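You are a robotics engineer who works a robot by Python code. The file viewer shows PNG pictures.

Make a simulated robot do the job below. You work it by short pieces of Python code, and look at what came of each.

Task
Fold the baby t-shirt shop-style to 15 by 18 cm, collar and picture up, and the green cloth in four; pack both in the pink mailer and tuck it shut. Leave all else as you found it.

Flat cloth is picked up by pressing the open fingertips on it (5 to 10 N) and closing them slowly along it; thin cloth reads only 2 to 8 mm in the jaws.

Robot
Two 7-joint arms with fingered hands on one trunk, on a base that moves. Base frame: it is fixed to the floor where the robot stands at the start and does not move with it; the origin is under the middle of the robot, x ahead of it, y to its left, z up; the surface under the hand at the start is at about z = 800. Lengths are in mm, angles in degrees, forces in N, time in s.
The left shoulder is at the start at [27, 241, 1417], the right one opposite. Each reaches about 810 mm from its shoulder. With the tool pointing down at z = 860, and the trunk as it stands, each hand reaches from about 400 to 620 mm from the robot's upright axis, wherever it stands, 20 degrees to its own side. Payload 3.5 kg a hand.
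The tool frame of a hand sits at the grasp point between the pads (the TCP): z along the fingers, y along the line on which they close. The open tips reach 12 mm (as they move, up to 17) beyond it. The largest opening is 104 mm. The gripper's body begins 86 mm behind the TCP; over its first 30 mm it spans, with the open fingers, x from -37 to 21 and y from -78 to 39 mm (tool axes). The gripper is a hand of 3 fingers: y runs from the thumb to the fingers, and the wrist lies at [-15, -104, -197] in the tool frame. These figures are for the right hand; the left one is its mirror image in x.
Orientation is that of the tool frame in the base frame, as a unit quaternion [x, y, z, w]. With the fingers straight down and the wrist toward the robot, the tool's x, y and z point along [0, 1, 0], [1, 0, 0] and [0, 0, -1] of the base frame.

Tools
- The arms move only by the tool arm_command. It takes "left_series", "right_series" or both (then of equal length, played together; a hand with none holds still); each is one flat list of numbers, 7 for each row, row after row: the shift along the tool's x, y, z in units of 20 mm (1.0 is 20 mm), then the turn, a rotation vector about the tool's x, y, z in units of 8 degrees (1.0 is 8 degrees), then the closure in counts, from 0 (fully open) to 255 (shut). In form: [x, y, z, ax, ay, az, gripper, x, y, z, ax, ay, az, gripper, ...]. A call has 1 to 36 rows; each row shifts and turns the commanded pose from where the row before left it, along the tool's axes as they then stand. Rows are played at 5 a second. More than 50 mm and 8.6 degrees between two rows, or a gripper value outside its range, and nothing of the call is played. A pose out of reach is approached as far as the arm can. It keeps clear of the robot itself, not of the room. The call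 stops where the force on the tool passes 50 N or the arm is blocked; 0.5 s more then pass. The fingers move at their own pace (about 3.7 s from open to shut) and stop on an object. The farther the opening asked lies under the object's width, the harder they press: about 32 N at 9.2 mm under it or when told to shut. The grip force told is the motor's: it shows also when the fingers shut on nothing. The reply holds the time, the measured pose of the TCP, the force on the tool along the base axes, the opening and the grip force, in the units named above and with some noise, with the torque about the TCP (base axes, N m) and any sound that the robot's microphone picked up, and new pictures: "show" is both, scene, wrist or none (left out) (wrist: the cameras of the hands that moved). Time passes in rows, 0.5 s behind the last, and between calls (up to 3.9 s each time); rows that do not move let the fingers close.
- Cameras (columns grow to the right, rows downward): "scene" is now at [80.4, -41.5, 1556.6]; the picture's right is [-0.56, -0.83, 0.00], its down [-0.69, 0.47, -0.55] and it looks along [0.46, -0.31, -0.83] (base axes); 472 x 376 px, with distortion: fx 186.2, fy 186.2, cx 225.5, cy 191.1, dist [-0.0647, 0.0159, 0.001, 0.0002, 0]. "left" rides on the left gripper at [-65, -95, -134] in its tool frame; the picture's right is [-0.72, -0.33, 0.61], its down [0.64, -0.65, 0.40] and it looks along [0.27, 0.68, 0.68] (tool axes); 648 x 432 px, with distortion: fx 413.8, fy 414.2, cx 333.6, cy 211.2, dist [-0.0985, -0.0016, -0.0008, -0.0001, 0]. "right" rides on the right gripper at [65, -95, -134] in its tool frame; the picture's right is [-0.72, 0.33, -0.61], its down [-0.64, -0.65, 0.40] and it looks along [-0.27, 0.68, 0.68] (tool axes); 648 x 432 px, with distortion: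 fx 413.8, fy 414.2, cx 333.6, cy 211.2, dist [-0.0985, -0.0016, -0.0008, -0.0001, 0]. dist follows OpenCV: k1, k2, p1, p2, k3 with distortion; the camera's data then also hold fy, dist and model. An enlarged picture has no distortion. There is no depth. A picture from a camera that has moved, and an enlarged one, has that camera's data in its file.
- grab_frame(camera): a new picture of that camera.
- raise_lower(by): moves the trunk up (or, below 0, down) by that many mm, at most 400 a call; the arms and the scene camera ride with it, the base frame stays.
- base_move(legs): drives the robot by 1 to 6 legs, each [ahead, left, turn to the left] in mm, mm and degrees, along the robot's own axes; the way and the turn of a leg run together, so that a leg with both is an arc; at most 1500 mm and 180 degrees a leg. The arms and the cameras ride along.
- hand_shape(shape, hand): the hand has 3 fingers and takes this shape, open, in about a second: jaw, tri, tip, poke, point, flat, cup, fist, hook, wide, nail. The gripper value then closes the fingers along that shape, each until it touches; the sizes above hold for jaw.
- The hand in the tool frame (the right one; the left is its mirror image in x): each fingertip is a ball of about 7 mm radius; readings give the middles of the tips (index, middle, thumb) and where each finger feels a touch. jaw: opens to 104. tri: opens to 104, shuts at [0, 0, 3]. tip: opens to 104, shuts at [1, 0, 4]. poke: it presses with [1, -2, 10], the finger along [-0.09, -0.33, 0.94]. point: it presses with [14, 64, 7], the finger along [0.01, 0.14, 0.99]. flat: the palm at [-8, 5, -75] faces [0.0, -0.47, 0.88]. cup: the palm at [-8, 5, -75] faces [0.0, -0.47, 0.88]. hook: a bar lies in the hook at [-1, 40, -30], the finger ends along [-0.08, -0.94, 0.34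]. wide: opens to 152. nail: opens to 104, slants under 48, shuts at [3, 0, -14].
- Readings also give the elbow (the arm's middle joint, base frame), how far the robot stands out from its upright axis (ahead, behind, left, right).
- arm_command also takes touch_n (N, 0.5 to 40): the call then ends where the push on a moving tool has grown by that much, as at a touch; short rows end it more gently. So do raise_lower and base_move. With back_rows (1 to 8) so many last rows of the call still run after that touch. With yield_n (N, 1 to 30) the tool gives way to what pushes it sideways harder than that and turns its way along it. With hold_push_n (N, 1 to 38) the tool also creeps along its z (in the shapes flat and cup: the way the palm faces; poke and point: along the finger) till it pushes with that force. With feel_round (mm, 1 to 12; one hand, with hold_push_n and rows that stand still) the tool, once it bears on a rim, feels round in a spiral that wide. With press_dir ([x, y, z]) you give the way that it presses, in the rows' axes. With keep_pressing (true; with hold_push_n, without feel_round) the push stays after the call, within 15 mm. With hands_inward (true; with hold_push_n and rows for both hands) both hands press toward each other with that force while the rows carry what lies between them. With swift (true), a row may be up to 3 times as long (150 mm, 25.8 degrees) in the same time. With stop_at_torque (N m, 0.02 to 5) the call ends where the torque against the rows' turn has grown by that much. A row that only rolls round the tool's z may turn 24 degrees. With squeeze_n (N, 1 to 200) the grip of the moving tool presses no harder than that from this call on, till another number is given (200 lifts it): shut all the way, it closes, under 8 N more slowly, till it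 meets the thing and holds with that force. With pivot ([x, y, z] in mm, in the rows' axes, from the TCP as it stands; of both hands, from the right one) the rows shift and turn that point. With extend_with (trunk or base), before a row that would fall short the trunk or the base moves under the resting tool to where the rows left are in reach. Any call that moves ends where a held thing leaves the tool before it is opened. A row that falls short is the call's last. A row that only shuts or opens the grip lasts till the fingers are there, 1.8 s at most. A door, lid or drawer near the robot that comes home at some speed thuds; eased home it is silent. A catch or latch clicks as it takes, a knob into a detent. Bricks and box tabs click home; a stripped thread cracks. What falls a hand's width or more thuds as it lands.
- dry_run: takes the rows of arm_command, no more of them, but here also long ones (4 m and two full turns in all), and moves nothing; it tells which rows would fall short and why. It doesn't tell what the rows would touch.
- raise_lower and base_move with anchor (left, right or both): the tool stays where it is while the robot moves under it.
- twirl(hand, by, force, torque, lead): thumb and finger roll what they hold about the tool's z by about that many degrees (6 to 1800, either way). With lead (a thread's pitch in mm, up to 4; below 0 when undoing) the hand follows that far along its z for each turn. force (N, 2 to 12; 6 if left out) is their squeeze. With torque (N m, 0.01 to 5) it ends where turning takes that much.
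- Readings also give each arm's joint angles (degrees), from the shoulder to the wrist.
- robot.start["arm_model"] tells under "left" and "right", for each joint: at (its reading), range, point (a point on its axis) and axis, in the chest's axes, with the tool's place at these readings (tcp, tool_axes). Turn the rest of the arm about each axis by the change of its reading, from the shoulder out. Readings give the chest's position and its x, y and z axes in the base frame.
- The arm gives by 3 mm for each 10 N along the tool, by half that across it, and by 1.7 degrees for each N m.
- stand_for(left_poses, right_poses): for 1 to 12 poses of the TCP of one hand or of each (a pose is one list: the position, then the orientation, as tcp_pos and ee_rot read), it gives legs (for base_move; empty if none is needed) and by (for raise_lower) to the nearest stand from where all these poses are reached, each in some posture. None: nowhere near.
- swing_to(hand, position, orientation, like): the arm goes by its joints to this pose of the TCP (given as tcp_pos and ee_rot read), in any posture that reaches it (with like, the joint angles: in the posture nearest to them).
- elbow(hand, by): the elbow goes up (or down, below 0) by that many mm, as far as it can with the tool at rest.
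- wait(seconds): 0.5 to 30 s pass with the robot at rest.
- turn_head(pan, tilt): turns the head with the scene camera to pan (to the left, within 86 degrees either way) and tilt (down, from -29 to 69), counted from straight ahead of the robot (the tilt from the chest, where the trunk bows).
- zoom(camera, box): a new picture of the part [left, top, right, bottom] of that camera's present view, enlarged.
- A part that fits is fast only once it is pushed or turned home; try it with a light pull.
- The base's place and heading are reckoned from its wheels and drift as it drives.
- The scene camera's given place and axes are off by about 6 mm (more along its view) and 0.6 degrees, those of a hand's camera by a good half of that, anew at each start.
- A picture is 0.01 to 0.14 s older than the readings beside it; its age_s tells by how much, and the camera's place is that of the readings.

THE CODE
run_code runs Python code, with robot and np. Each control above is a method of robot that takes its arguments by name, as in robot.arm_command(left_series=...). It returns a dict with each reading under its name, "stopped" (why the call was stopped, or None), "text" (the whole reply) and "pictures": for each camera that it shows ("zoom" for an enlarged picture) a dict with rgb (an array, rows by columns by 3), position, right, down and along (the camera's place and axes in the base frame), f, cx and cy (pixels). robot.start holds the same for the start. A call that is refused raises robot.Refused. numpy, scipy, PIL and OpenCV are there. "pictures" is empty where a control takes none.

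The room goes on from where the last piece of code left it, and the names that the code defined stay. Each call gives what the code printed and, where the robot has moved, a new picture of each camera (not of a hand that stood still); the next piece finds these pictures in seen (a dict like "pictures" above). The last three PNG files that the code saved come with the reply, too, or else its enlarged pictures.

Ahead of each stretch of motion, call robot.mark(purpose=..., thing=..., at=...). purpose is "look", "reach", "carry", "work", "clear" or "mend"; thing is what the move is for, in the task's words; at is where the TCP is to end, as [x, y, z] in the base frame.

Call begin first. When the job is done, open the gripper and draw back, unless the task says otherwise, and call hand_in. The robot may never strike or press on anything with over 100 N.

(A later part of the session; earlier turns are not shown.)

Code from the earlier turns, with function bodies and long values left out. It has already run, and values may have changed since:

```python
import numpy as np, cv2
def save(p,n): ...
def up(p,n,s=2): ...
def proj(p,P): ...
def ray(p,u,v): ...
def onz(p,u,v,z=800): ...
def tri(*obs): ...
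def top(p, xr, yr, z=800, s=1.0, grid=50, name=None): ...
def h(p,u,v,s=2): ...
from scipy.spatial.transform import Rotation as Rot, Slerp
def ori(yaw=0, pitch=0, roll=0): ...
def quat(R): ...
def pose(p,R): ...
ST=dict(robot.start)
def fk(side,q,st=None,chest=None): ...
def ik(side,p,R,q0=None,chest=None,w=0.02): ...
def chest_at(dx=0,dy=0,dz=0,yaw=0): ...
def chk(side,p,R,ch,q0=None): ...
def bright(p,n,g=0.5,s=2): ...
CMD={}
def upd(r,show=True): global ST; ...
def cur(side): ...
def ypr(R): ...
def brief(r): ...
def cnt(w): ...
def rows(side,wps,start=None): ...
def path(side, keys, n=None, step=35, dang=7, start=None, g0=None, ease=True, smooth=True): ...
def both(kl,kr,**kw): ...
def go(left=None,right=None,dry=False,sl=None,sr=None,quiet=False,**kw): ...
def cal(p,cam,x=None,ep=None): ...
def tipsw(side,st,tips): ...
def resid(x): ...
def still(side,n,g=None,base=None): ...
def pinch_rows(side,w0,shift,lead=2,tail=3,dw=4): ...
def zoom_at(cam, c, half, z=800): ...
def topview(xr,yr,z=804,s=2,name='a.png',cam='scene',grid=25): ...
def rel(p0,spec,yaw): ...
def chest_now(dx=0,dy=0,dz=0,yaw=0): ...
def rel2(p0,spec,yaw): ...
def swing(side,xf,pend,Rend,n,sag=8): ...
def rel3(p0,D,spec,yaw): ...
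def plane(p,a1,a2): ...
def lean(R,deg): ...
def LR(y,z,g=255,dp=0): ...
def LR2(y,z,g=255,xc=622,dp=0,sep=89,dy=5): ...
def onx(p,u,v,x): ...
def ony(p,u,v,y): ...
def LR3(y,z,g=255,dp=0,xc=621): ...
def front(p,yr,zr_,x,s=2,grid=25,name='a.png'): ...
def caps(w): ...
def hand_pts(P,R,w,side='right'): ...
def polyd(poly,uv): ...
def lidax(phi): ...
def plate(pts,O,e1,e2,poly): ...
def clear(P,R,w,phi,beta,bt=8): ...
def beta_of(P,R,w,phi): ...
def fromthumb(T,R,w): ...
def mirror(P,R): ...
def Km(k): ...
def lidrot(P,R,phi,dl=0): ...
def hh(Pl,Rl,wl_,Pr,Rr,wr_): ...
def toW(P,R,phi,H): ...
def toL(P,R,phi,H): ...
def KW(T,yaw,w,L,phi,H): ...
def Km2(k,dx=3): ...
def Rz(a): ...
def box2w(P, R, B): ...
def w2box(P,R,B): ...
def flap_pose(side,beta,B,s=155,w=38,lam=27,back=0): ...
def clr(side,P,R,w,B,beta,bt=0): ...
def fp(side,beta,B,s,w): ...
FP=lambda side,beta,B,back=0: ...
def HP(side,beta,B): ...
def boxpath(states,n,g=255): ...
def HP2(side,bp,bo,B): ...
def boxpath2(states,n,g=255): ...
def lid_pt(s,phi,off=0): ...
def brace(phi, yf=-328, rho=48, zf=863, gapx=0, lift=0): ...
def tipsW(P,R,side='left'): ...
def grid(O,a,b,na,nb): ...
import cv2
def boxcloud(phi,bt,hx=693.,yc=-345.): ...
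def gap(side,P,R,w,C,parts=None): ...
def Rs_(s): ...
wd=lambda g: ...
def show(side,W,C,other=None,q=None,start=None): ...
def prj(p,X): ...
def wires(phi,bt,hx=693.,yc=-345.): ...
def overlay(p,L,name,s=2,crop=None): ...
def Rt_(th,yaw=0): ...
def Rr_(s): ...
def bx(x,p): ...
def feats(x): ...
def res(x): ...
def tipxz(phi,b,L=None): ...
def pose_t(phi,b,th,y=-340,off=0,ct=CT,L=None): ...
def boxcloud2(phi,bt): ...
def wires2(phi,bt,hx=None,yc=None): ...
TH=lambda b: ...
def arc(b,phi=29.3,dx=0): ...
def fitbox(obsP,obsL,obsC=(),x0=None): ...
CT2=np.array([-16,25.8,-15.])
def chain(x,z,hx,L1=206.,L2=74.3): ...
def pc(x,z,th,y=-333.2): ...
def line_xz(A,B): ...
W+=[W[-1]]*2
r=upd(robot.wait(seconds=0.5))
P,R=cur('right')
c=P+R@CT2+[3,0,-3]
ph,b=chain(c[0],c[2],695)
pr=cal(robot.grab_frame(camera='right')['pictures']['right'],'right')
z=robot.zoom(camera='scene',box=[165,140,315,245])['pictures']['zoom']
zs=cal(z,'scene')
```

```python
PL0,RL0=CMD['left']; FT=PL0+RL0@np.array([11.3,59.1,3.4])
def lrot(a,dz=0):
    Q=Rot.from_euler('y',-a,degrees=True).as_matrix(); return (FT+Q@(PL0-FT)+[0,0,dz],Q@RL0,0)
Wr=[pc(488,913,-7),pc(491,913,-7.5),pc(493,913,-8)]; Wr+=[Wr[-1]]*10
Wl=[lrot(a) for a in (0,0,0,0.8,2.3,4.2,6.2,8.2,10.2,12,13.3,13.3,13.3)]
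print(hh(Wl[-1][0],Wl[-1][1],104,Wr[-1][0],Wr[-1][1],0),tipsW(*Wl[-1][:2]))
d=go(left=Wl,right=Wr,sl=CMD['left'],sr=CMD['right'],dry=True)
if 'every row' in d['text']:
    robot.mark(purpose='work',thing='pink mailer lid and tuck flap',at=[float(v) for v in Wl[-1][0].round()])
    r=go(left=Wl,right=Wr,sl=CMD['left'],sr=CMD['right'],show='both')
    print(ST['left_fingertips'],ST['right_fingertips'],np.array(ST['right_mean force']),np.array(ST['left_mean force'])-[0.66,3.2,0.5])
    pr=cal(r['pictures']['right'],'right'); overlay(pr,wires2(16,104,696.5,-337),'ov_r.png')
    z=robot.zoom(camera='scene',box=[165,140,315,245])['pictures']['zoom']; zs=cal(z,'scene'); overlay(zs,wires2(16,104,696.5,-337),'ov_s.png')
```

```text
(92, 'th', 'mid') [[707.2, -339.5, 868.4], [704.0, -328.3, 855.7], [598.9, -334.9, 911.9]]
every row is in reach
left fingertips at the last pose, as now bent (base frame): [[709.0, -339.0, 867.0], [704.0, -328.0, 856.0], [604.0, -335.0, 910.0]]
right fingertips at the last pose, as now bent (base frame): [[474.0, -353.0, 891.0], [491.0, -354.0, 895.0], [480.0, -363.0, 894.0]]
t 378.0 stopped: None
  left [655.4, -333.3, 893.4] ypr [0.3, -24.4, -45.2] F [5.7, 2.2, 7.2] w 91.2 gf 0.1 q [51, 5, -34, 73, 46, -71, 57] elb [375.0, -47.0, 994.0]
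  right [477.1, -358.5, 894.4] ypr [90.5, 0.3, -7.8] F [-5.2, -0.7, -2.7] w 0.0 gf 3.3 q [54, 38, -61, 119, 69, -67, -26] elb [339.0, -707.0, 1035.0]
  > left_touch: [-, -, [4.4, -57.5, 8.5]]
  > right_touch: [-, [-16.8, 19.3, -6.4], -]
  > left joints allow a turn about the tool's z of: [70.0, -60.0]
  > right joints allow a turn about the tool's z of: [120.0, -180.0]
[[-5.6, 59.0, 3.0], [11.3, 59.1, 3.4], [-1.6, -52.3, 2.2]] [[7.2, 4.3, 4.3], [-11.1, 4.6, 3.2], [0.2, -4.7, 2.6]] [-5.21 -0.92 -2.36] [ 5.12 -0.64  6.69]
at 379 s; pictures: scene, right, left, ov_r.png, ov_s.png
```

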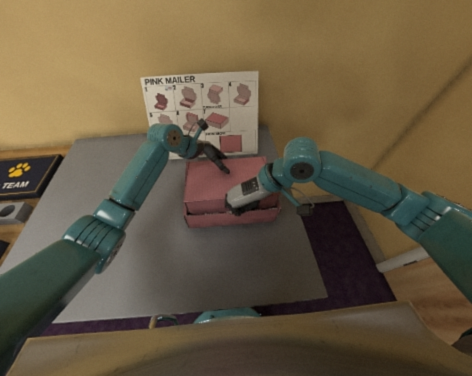

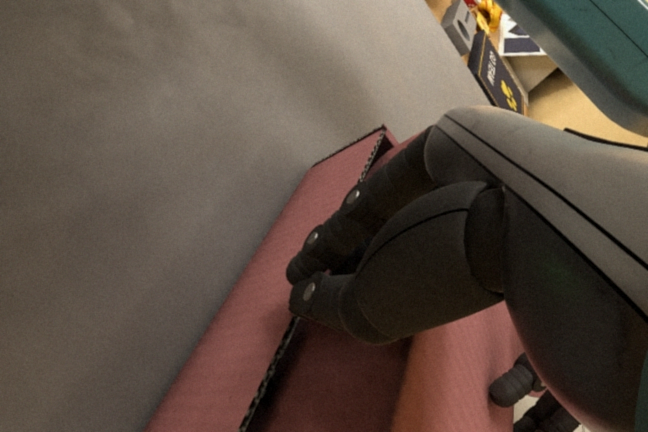

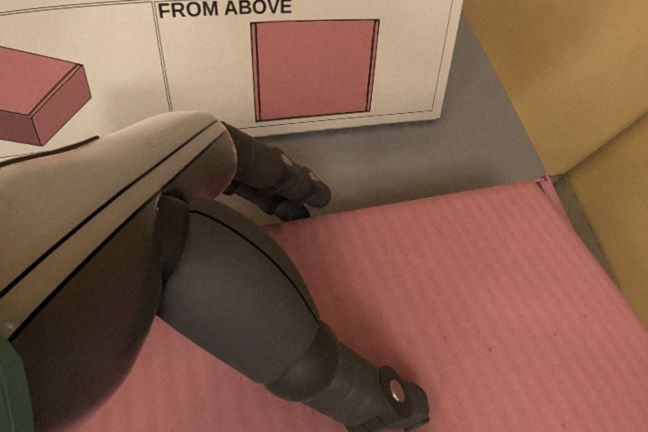

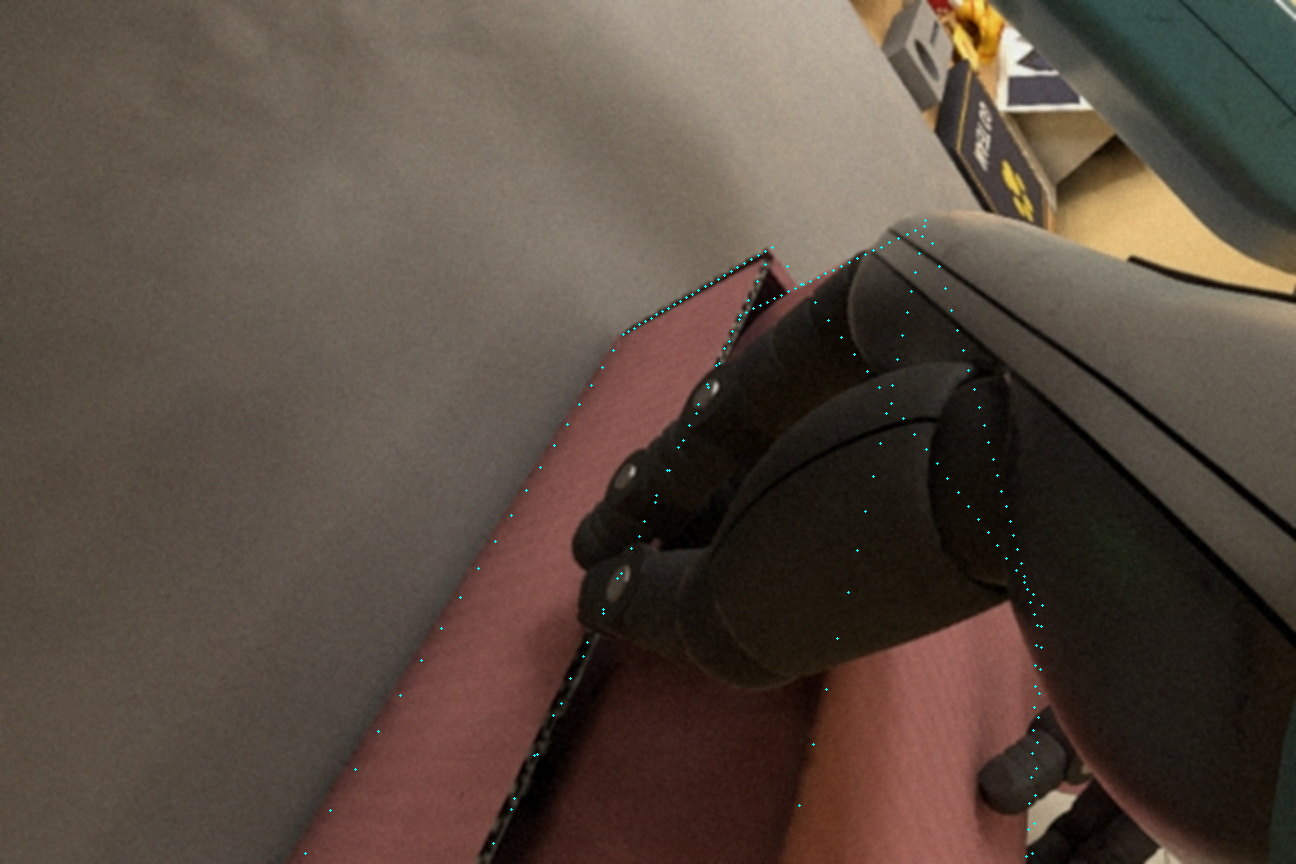

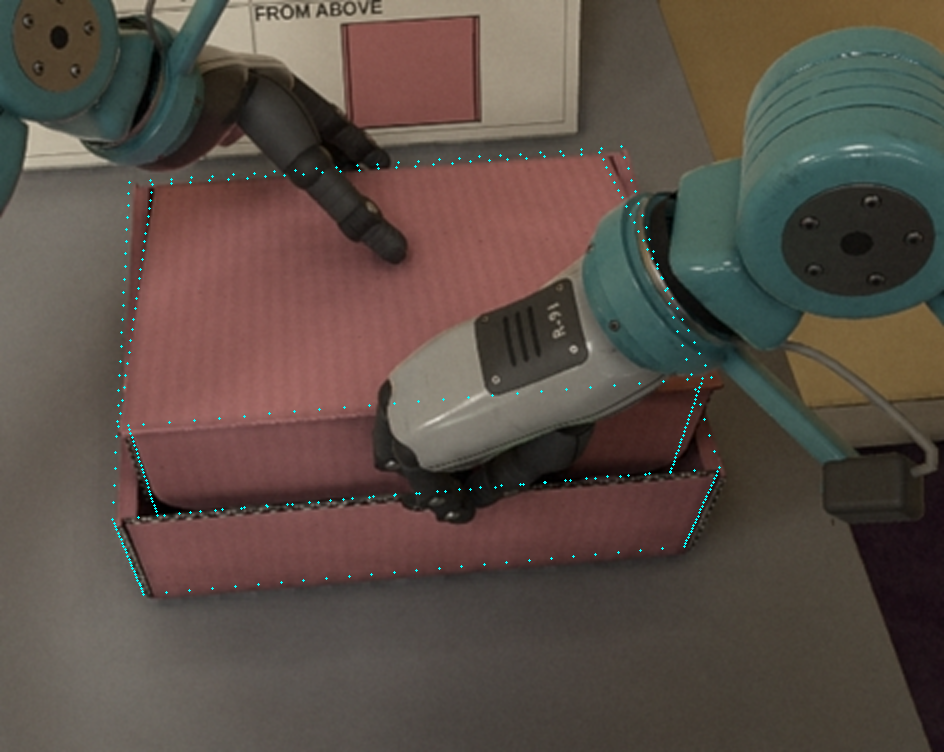

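```python
Pc,Rc=CMD['right']
Wr=[(Pc+np.array(d_),Rc,255) for d_ in ([-4,0,0],[-9,0,0.5],[-14,0,2],[-18,-1,5],[-22,-2,8],[-26,-3,11],[-29,-4,15],[-32,-5,19],[-35,-6,23],[-37,-7,27],[-38,-8,30],[-38,-8,30],[-38,-8,30])]
Wl=[lrot(a) for a in (13.3,13.3,13.6,14.8,16.6,18.6,20.6,22.6,24.4,25.8,26.8,26.8,26.8)]
print(hh(Wl[-1][0],Wl[-1][1],104,Wr[-1][0],Wr[-1][1],0),tipsW(*Wl[-1][:2]),gap('left',Wl[-1][0],Wl[-1][1],104,boxcloud(0,90,695.5,-338)))
d=go(left=Wl,right=Wr,sl=CMD['left'],sr=CMD['right'],dry=True)
if 'every row' in d['text']:
    robot.mark(purpose='work',thing='pink mailer lid',at=[float(v) for v in Wl[-1][0].round()])
    r=go(left=Wl,right=Wr,sl=CMD['left'],sr=CMD['right'],show='both',touch_n=12)
    print(ST['left_fingertips'],np.array(ST['left_wrist_force'])-[0.66,3.2,0.5])
    pr=cal(r['pictures']['right'],'right'); overlay(pr,wires2(0,90,695.5,-338),'ov_r.png')
    z=robot.zoom(camera='scene',box=[165,140,315,245])['pictures']['zoom']; zs=cal(z,'scene'); up(zs,'ov_s.png',2)
```

```text
(107, 'cam', 'body') [[704.2, -339.5, 869.0], [704.1, -328.3, 855.8], [588.7, -334.9, 886.0]] {'lid': (-2, 'th'), 'tuck': (93, 'th'), 'flap': (43, 'body'), 'front': (95, 'th'), 'back': (-2, 'mid'), 'side': (45, 'body'), 'sheet': (79, 'idx'), 'table': (48, 'mid')}
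every row is in reach
left fingertips at the last pose, as now bent (base frame): [[706.0, -339.0, 868.0], [704.0, -328.0, 855.0], [596.0, -335.0, 885.0]]
right fingertips at the last pose, as now bent (base frame): [[436.0, -362.0, 921.0], [453.0, -363.0, 924.0], [442.0, -372.0, 924.0]]
t 383.7 stopped: None
  left [648.3, -332.9, 878.3] ypr [0.0, -10.5, -45.2] F [2.4, 3.3, 4.1] w 89.2 gf 0.0 q [44, 11, -40, 84, 40, -58, 58] elb [347.0, -20.0, 969.0]
  right [441.8, -366.6, 925.9] ypr [90.1, 0.4, -7.9] F [-0.1, -1.0, 0.4] w 0.0 gf 3.3 q [56, 43, -60, 130, 70, -70, -18] elb [334.0, -725.0, 1049.0]
  > left_touch: [-, -, [2.7, -60.0, 8.0]]
  > left joints allow a turn about the tool's z of: [80.0, -90.0]
  > right joints allow a turn about the tool's z of: [50.0, -200.0]
[[-6.6, 57.8, 3.5], [11.3, 59.1, 3.4], [-2.7, -55.4, 0.6]] [1.74 0.1  3.6 ]
at 385 s; pictures: scene, right, left, ov_r.png, ov_s.png
```

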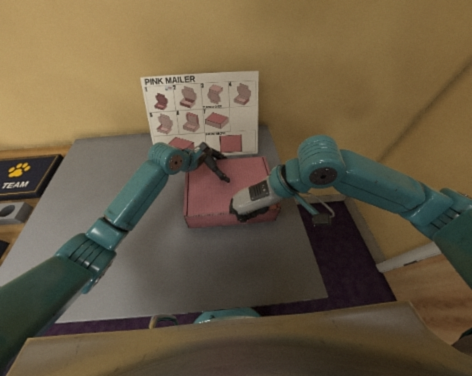

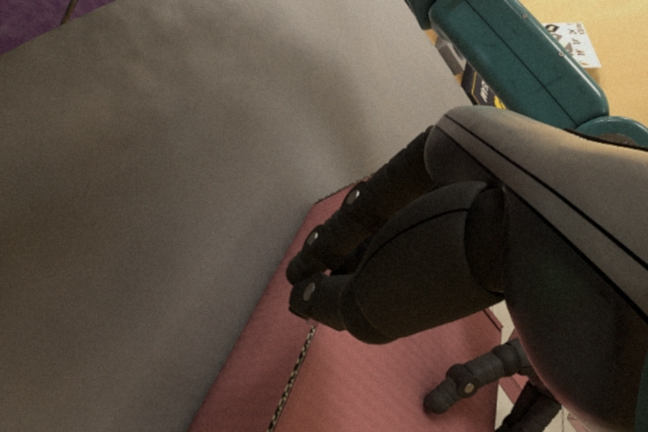

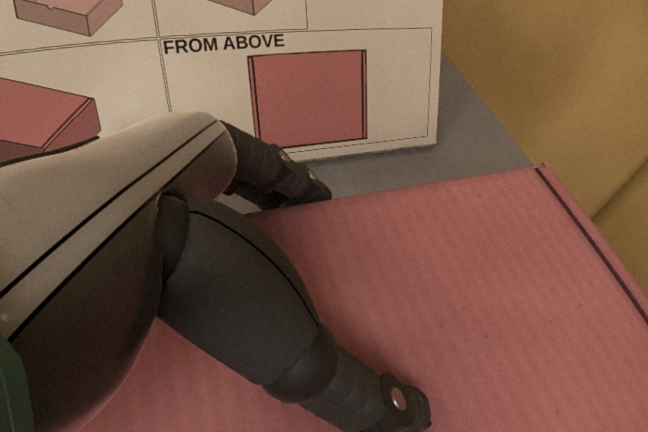

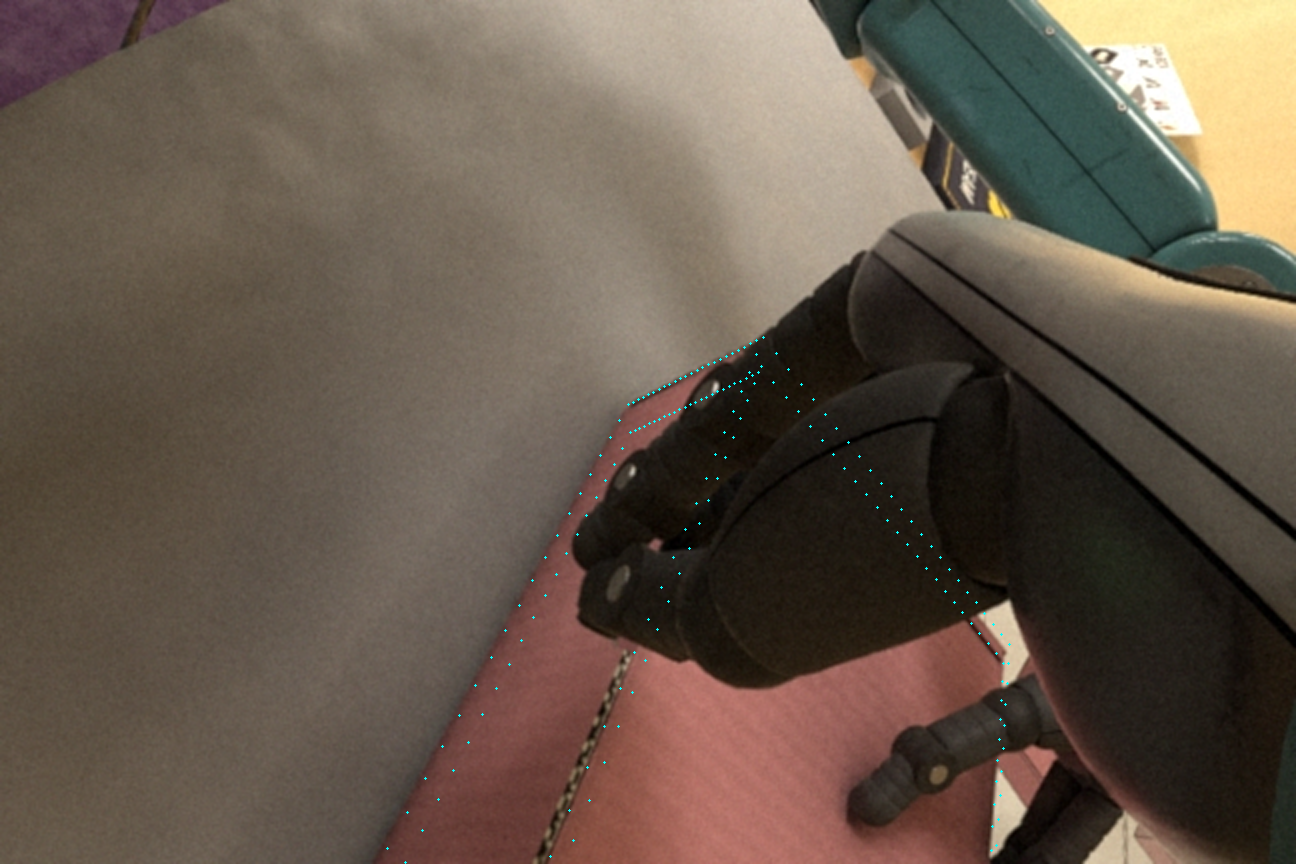

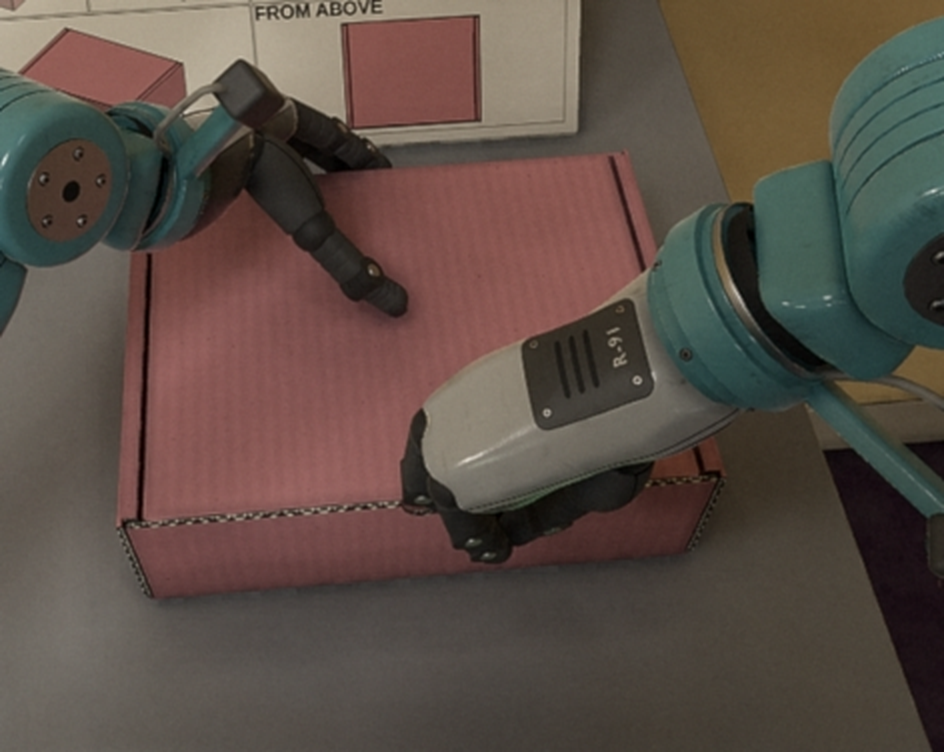

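```python
Pc,Rc=CMD['left']
Wl=[(Pc+np.array(d_),Rc,0) for d_ in ([0.5,0,2.5],[1.5,0,6],[3,1,11],[4,2,17],[4,2,17],[4,2,17])]
robot.mark(purpose='clear',thing='pink mailer',at=[float(v) for v in Wl[-1][0].round()])
r=go(left=Wl,sl=CMD['left'],show='both')
r=upd(robot.wait(seconds=2))
z=robot.zoom(camera='scene',box=[165,140,315,245])['pictures']['zoom']; zs=cal(z,'scene'); up(zs,'ov_s.png',2)
z=robot.zoom(camera='right',box=[200,300,400,432])['pictures']['zoom']; up(z,'ov_r.png',1.5)
```

```text
t 386.2 stopped: None
  left [651.6, -331.2, 893.7] ypr [0.1, -10.0, -45.0] F [1.3, 2.7, -0.9] w 101.0 gf 0.0 q [47, 13, -42, 85, 41, -58, 61] elb [357.0, -10.0, 981.0]
  right [441.7, -366.5, 925.9] ypr [90.1, 0.4, -7.9] F [-0.2, -1.1, 0.3] w 0.0 gf 3.2 q [56, 43, -60, 130, 70, -70, -18] elb [334.0, -725.0, 1050.0]
  > left joints allow a turn about the tool's z of: [80.0, -90.0]
t 388.2 stopped: None
  left [651.6, -331.2, 893.5] ypr [0.1, -10.0, -45.0] F [1.0, 2.6, -0.8] w 100.5 gf 0.0 q [47, 13, -42, 85, 41, -58, 61] elb [357.0, -10.0, 981.0]
  right [441.7, -366.5, 925.9] ypr [90.1, 0.4, -7.9] F [-0.3, -1.1, 0.3] w 0.0 gf 3.4 q [56, 43, -60, 130, 70, -70, -18] elb [334.0, -725.0, 1050.0]
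at 388 s; pictures: scene, left, ov_s.png, ov_r.png
```

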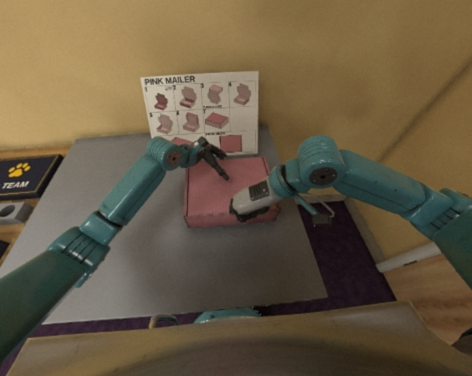

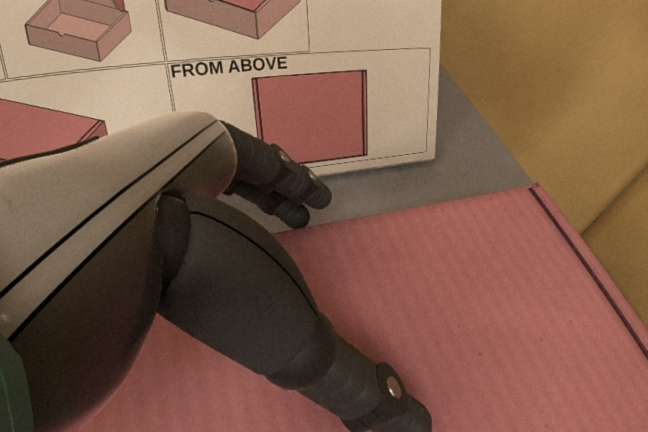

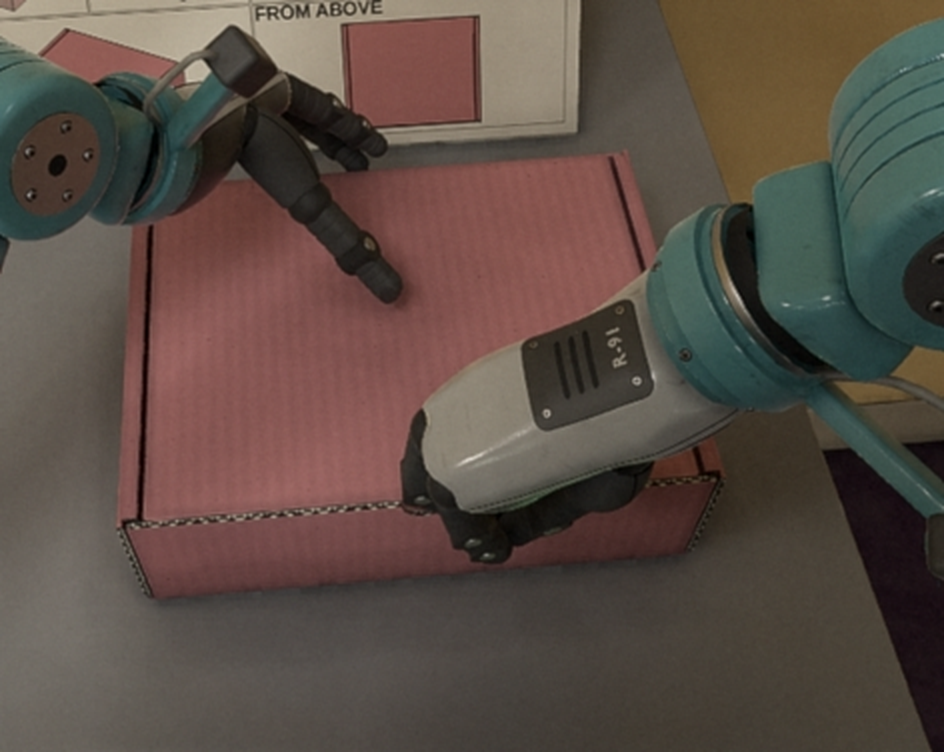

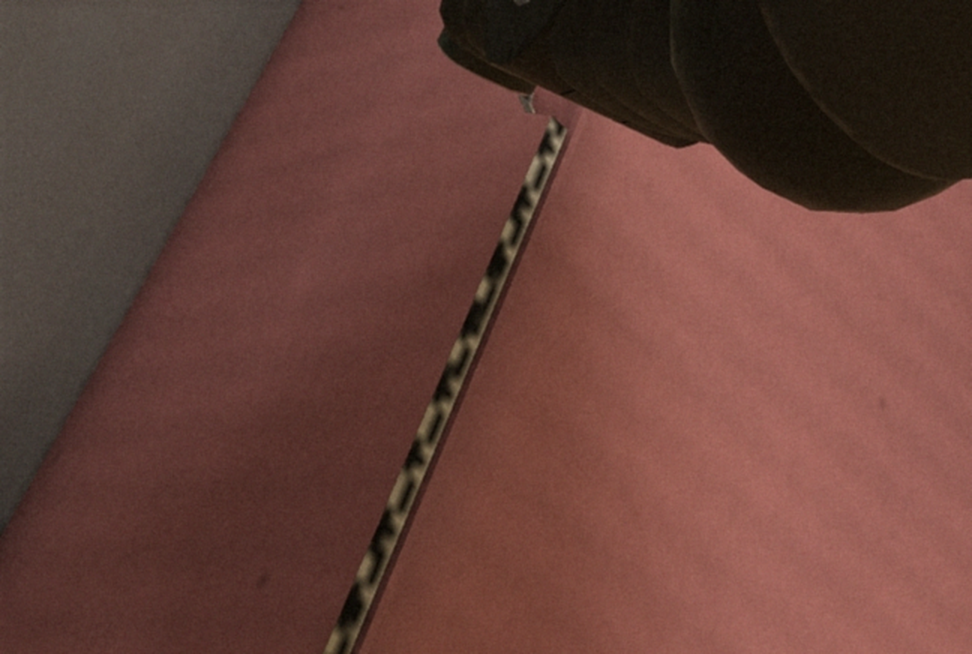

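```python
Pl,Rl=cur('left'); Pr,Rr=cur('right')
kl=[(Pl+[0,10,45],Rl,0),([620,-240,985],ori(0,-5,-35),0),([560,-130,1000],ori(0,0,-25),0)]
kr=[(Pr+[-4,-30,20],Rr,200),([445,-480,975],ori(80,0,-5),80),([450,-570,995],ori(70,0,0),0)]
Wl,Wr=both(kl,kr,n=19)
Wl+=[Wl[-1]]; Wr+=[Wr[-1]]
Cf=boxcloud(0,90,693,-339)
print([min(v[0] for v in gap('left',P,R,104,Cf).values()) for P,R,g in Wl]); print([min(v[0] for v in gap('right',P,R,wd(g),Cf).values()) for P,R,g in Wr])
print(min(hh(a[0],a[1],104,b[0],b[1],wd(b[2]))[0] for a,b in zip(Wl,Wr)))
d=go(left=Wl,right=Wr,dry=True)
if 'every row' in d['text']:
    robot.mark(purpose='clear',thing='pink mailer',at=[560.,-130.,1000.])
    r=go(left=Wl,right=Wr,show='both')
    z=robot.zoom(camera='scene',box=[165,140,315,245])['pictures']['zoom']; zs=cal(z,'scene'); up(zs,'ov_s.png',2)
    up(robot.grab_frame(camera='scene')['pictures']['scene'],'now_scene.png',2)
```

```text
[6, 12, 22, 32, 42, 51, 60, 69, 77, 82, 87, 90, 94, 100, 105, 112, 118, 123, 127, 127]
[49, 54, 59, 64, 68, 71, 75, 78, 81, 84, 87, 90, 93, 95, 98, 101, 104, 107, 109, 109]
118
every row is in reach
left fingertips at the last pose, as now bent (base frame): [[619.0, -136.0, 1000.0], [620.0, -121.0, 992.0], [502.0, -130.0, 998.0]]
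right fingertips at the last pose, as now bent (base frame): [[445.0, -563.0, 991.0], [462.0, -570.0, 993.0], [448.0, -575.0, 994.0]]
t 392.6 stopped: None
  left [560.8, -129.7, 999.9] ypr [0.1, -0.1, -24.9] F [1.2, 1.0, -0.3] w 100.5 gf 0.1 q [44, 48, -29, 128, 51, -81, 61] elb [298.0, 156.0, 1040.0]
  right [449.4, -570.5, 995.9] ypr [70.0, -0.3, -0.3] F [-0.4, -0.1, -0.4] w 95.2 gf 0.1 q [51, 82, -41, 127, 106, -63, -32] elb [200.0, -835.0, 1170.0]
  > left joints allow a turn about the tool's z of: [220.0, -110.0]
  > right joints allow a turn about the tool's z of: [40.0, -180.0]
at 393 s; pictures: scene, right, left, ov_s.png, now_scene.png
```

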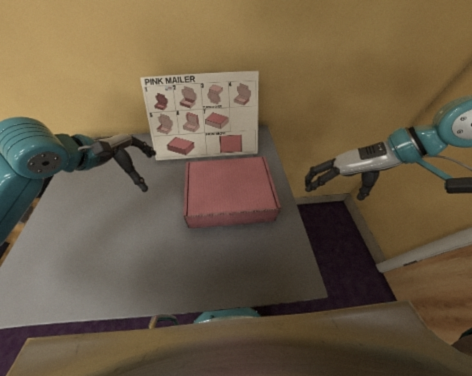

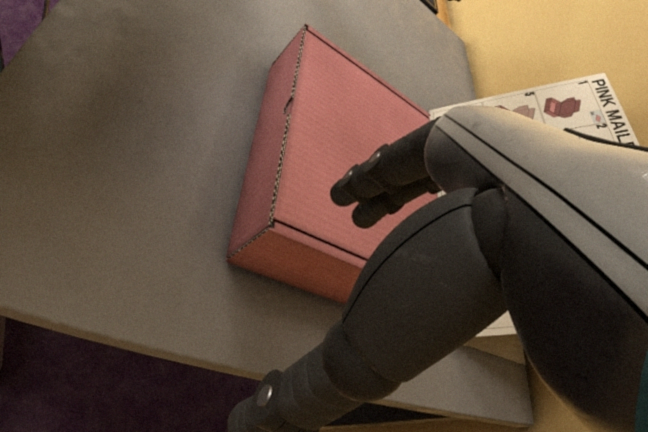

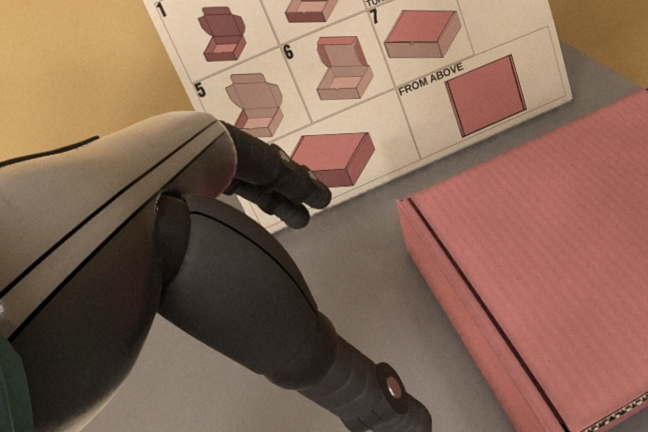

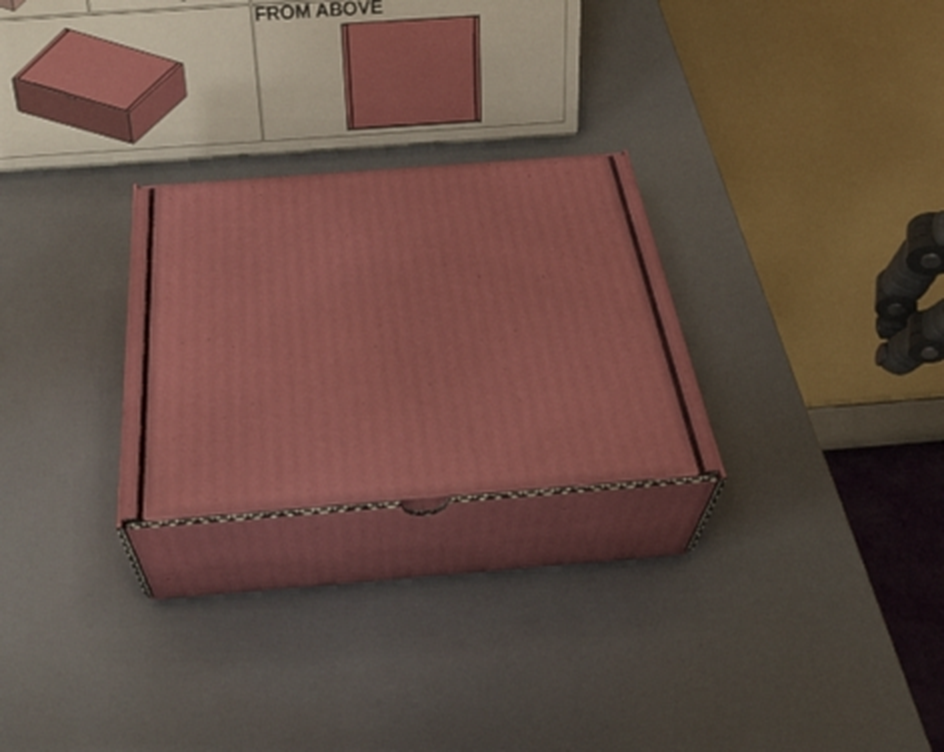

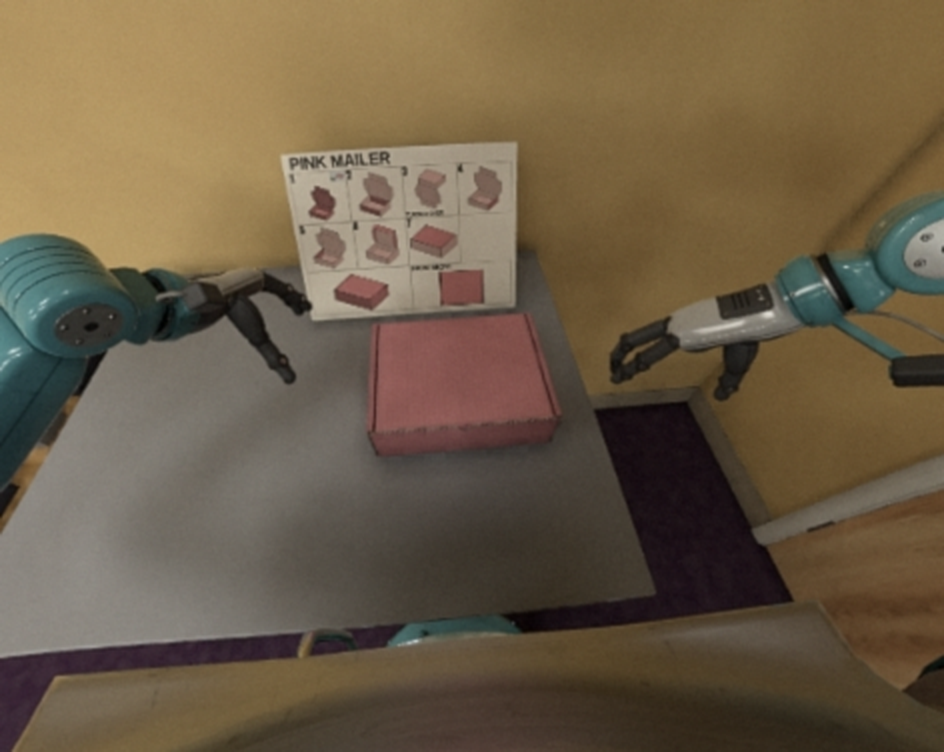

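```python
a=zs['rgb'].astype(float)
r=upd(robot.wait(seconds=5))
z=robot.zoom(camera='scene',box=[165,140,315,245])['pictures']['zoom']; zs=cal(z,'scene'); up(zs,'ov_s.png',2)
print('mean picture change',np.abs(cv2.GaussianBlur(a,(0,0),2)-cv2.GaussianBlur(zs['rgb'].astype(float),(0,0),2)).mean().round(2))
cs=[onz(*h(zs,u,v),880).round() for u,v in ((134,186),(627,152),(724,474),(117,524))]; print(cs)
c=np.mean(cs,0); print('centre',c,'from start',np.hypot(c[0]-(728-104.4),c[1]+363).round())
z=robot.zoom(camera='right',box=[190,10,440,310])['pictures']['zoom']; up(z,'ov_r.png',1.5)
```

```text
t 400.1 stopped: None
  left [560.7, -130.1, 1000.1] ypr [0.1, -0.1, -25.1] F [1.0, 0.9, -0.1] w 100.5 gf 0.1 q [44, 48, -29, 128, 51, -81, 61] elb [298.0, 156.0, 1040.0]
  right [449.3, -570.3, 995.9] ypr [70.0, -0.3, -0.3] F [-0.4, -0.1, -0.3] w 95.2 gf 0.0 q [51, 82, -41, 127, 105, -63, -32] elb [200.0, -835.0, 1170.0]
mean picture change 0.39
[array([ 695., -200.,  880.]), array([ 694., -479.,  880.]), array([ 481., -478.,  880.]), array([ 482., -199.,  880.])]
centre [ 588. -339.  880.] from start 43.0
at 401 s; pictures: scene, ov_s.png, ov_r.png
```

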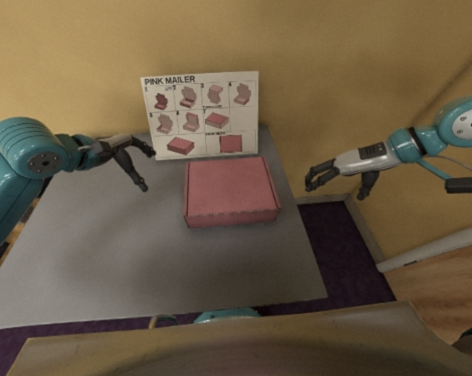

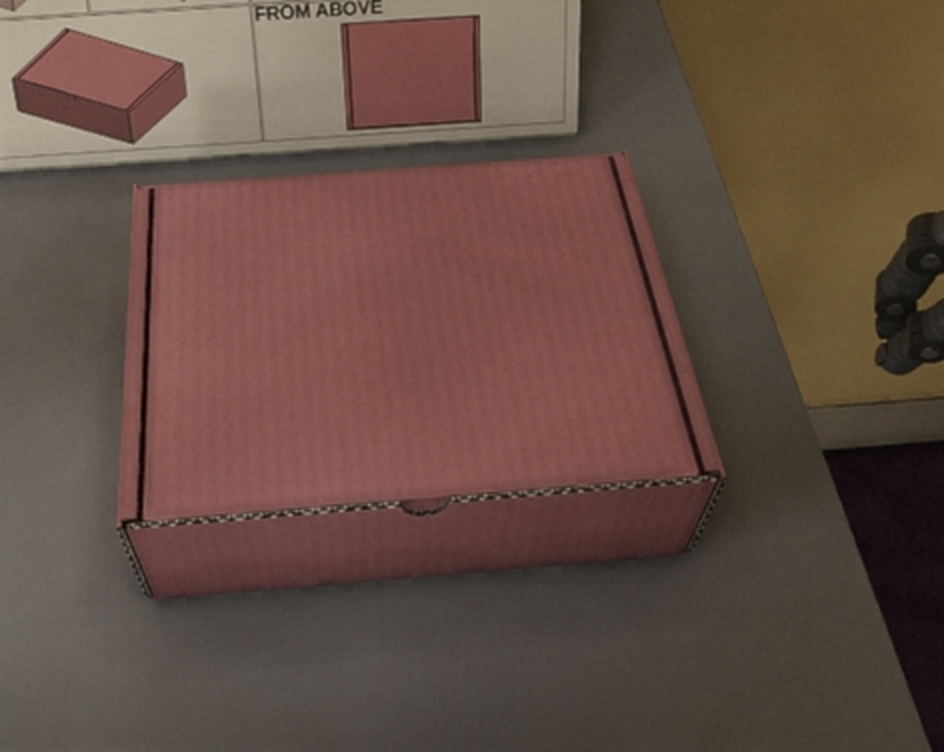

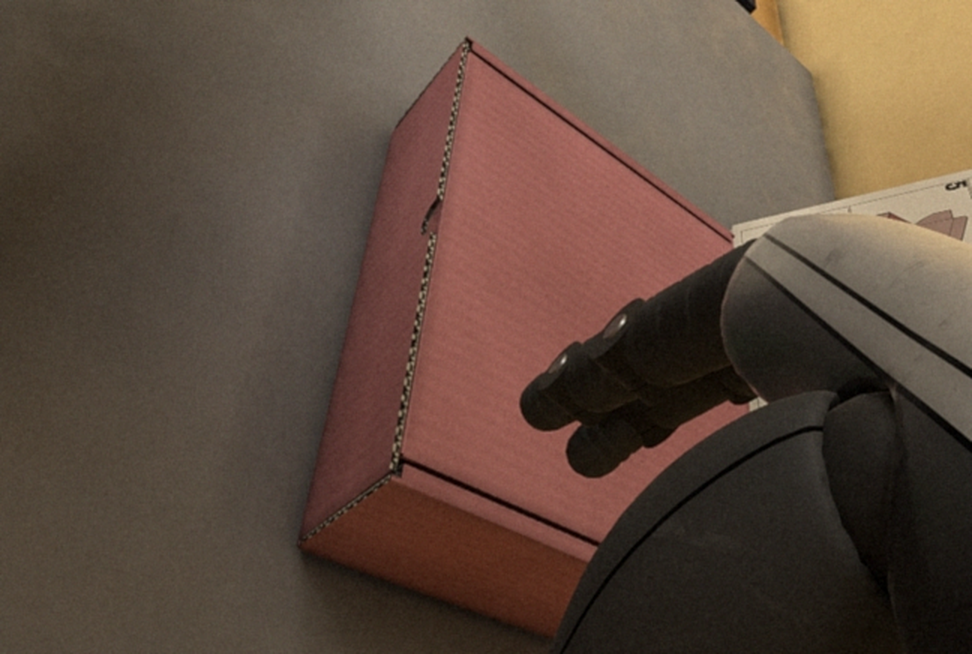

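Request:
hand_in()

```text
Handed in.
```

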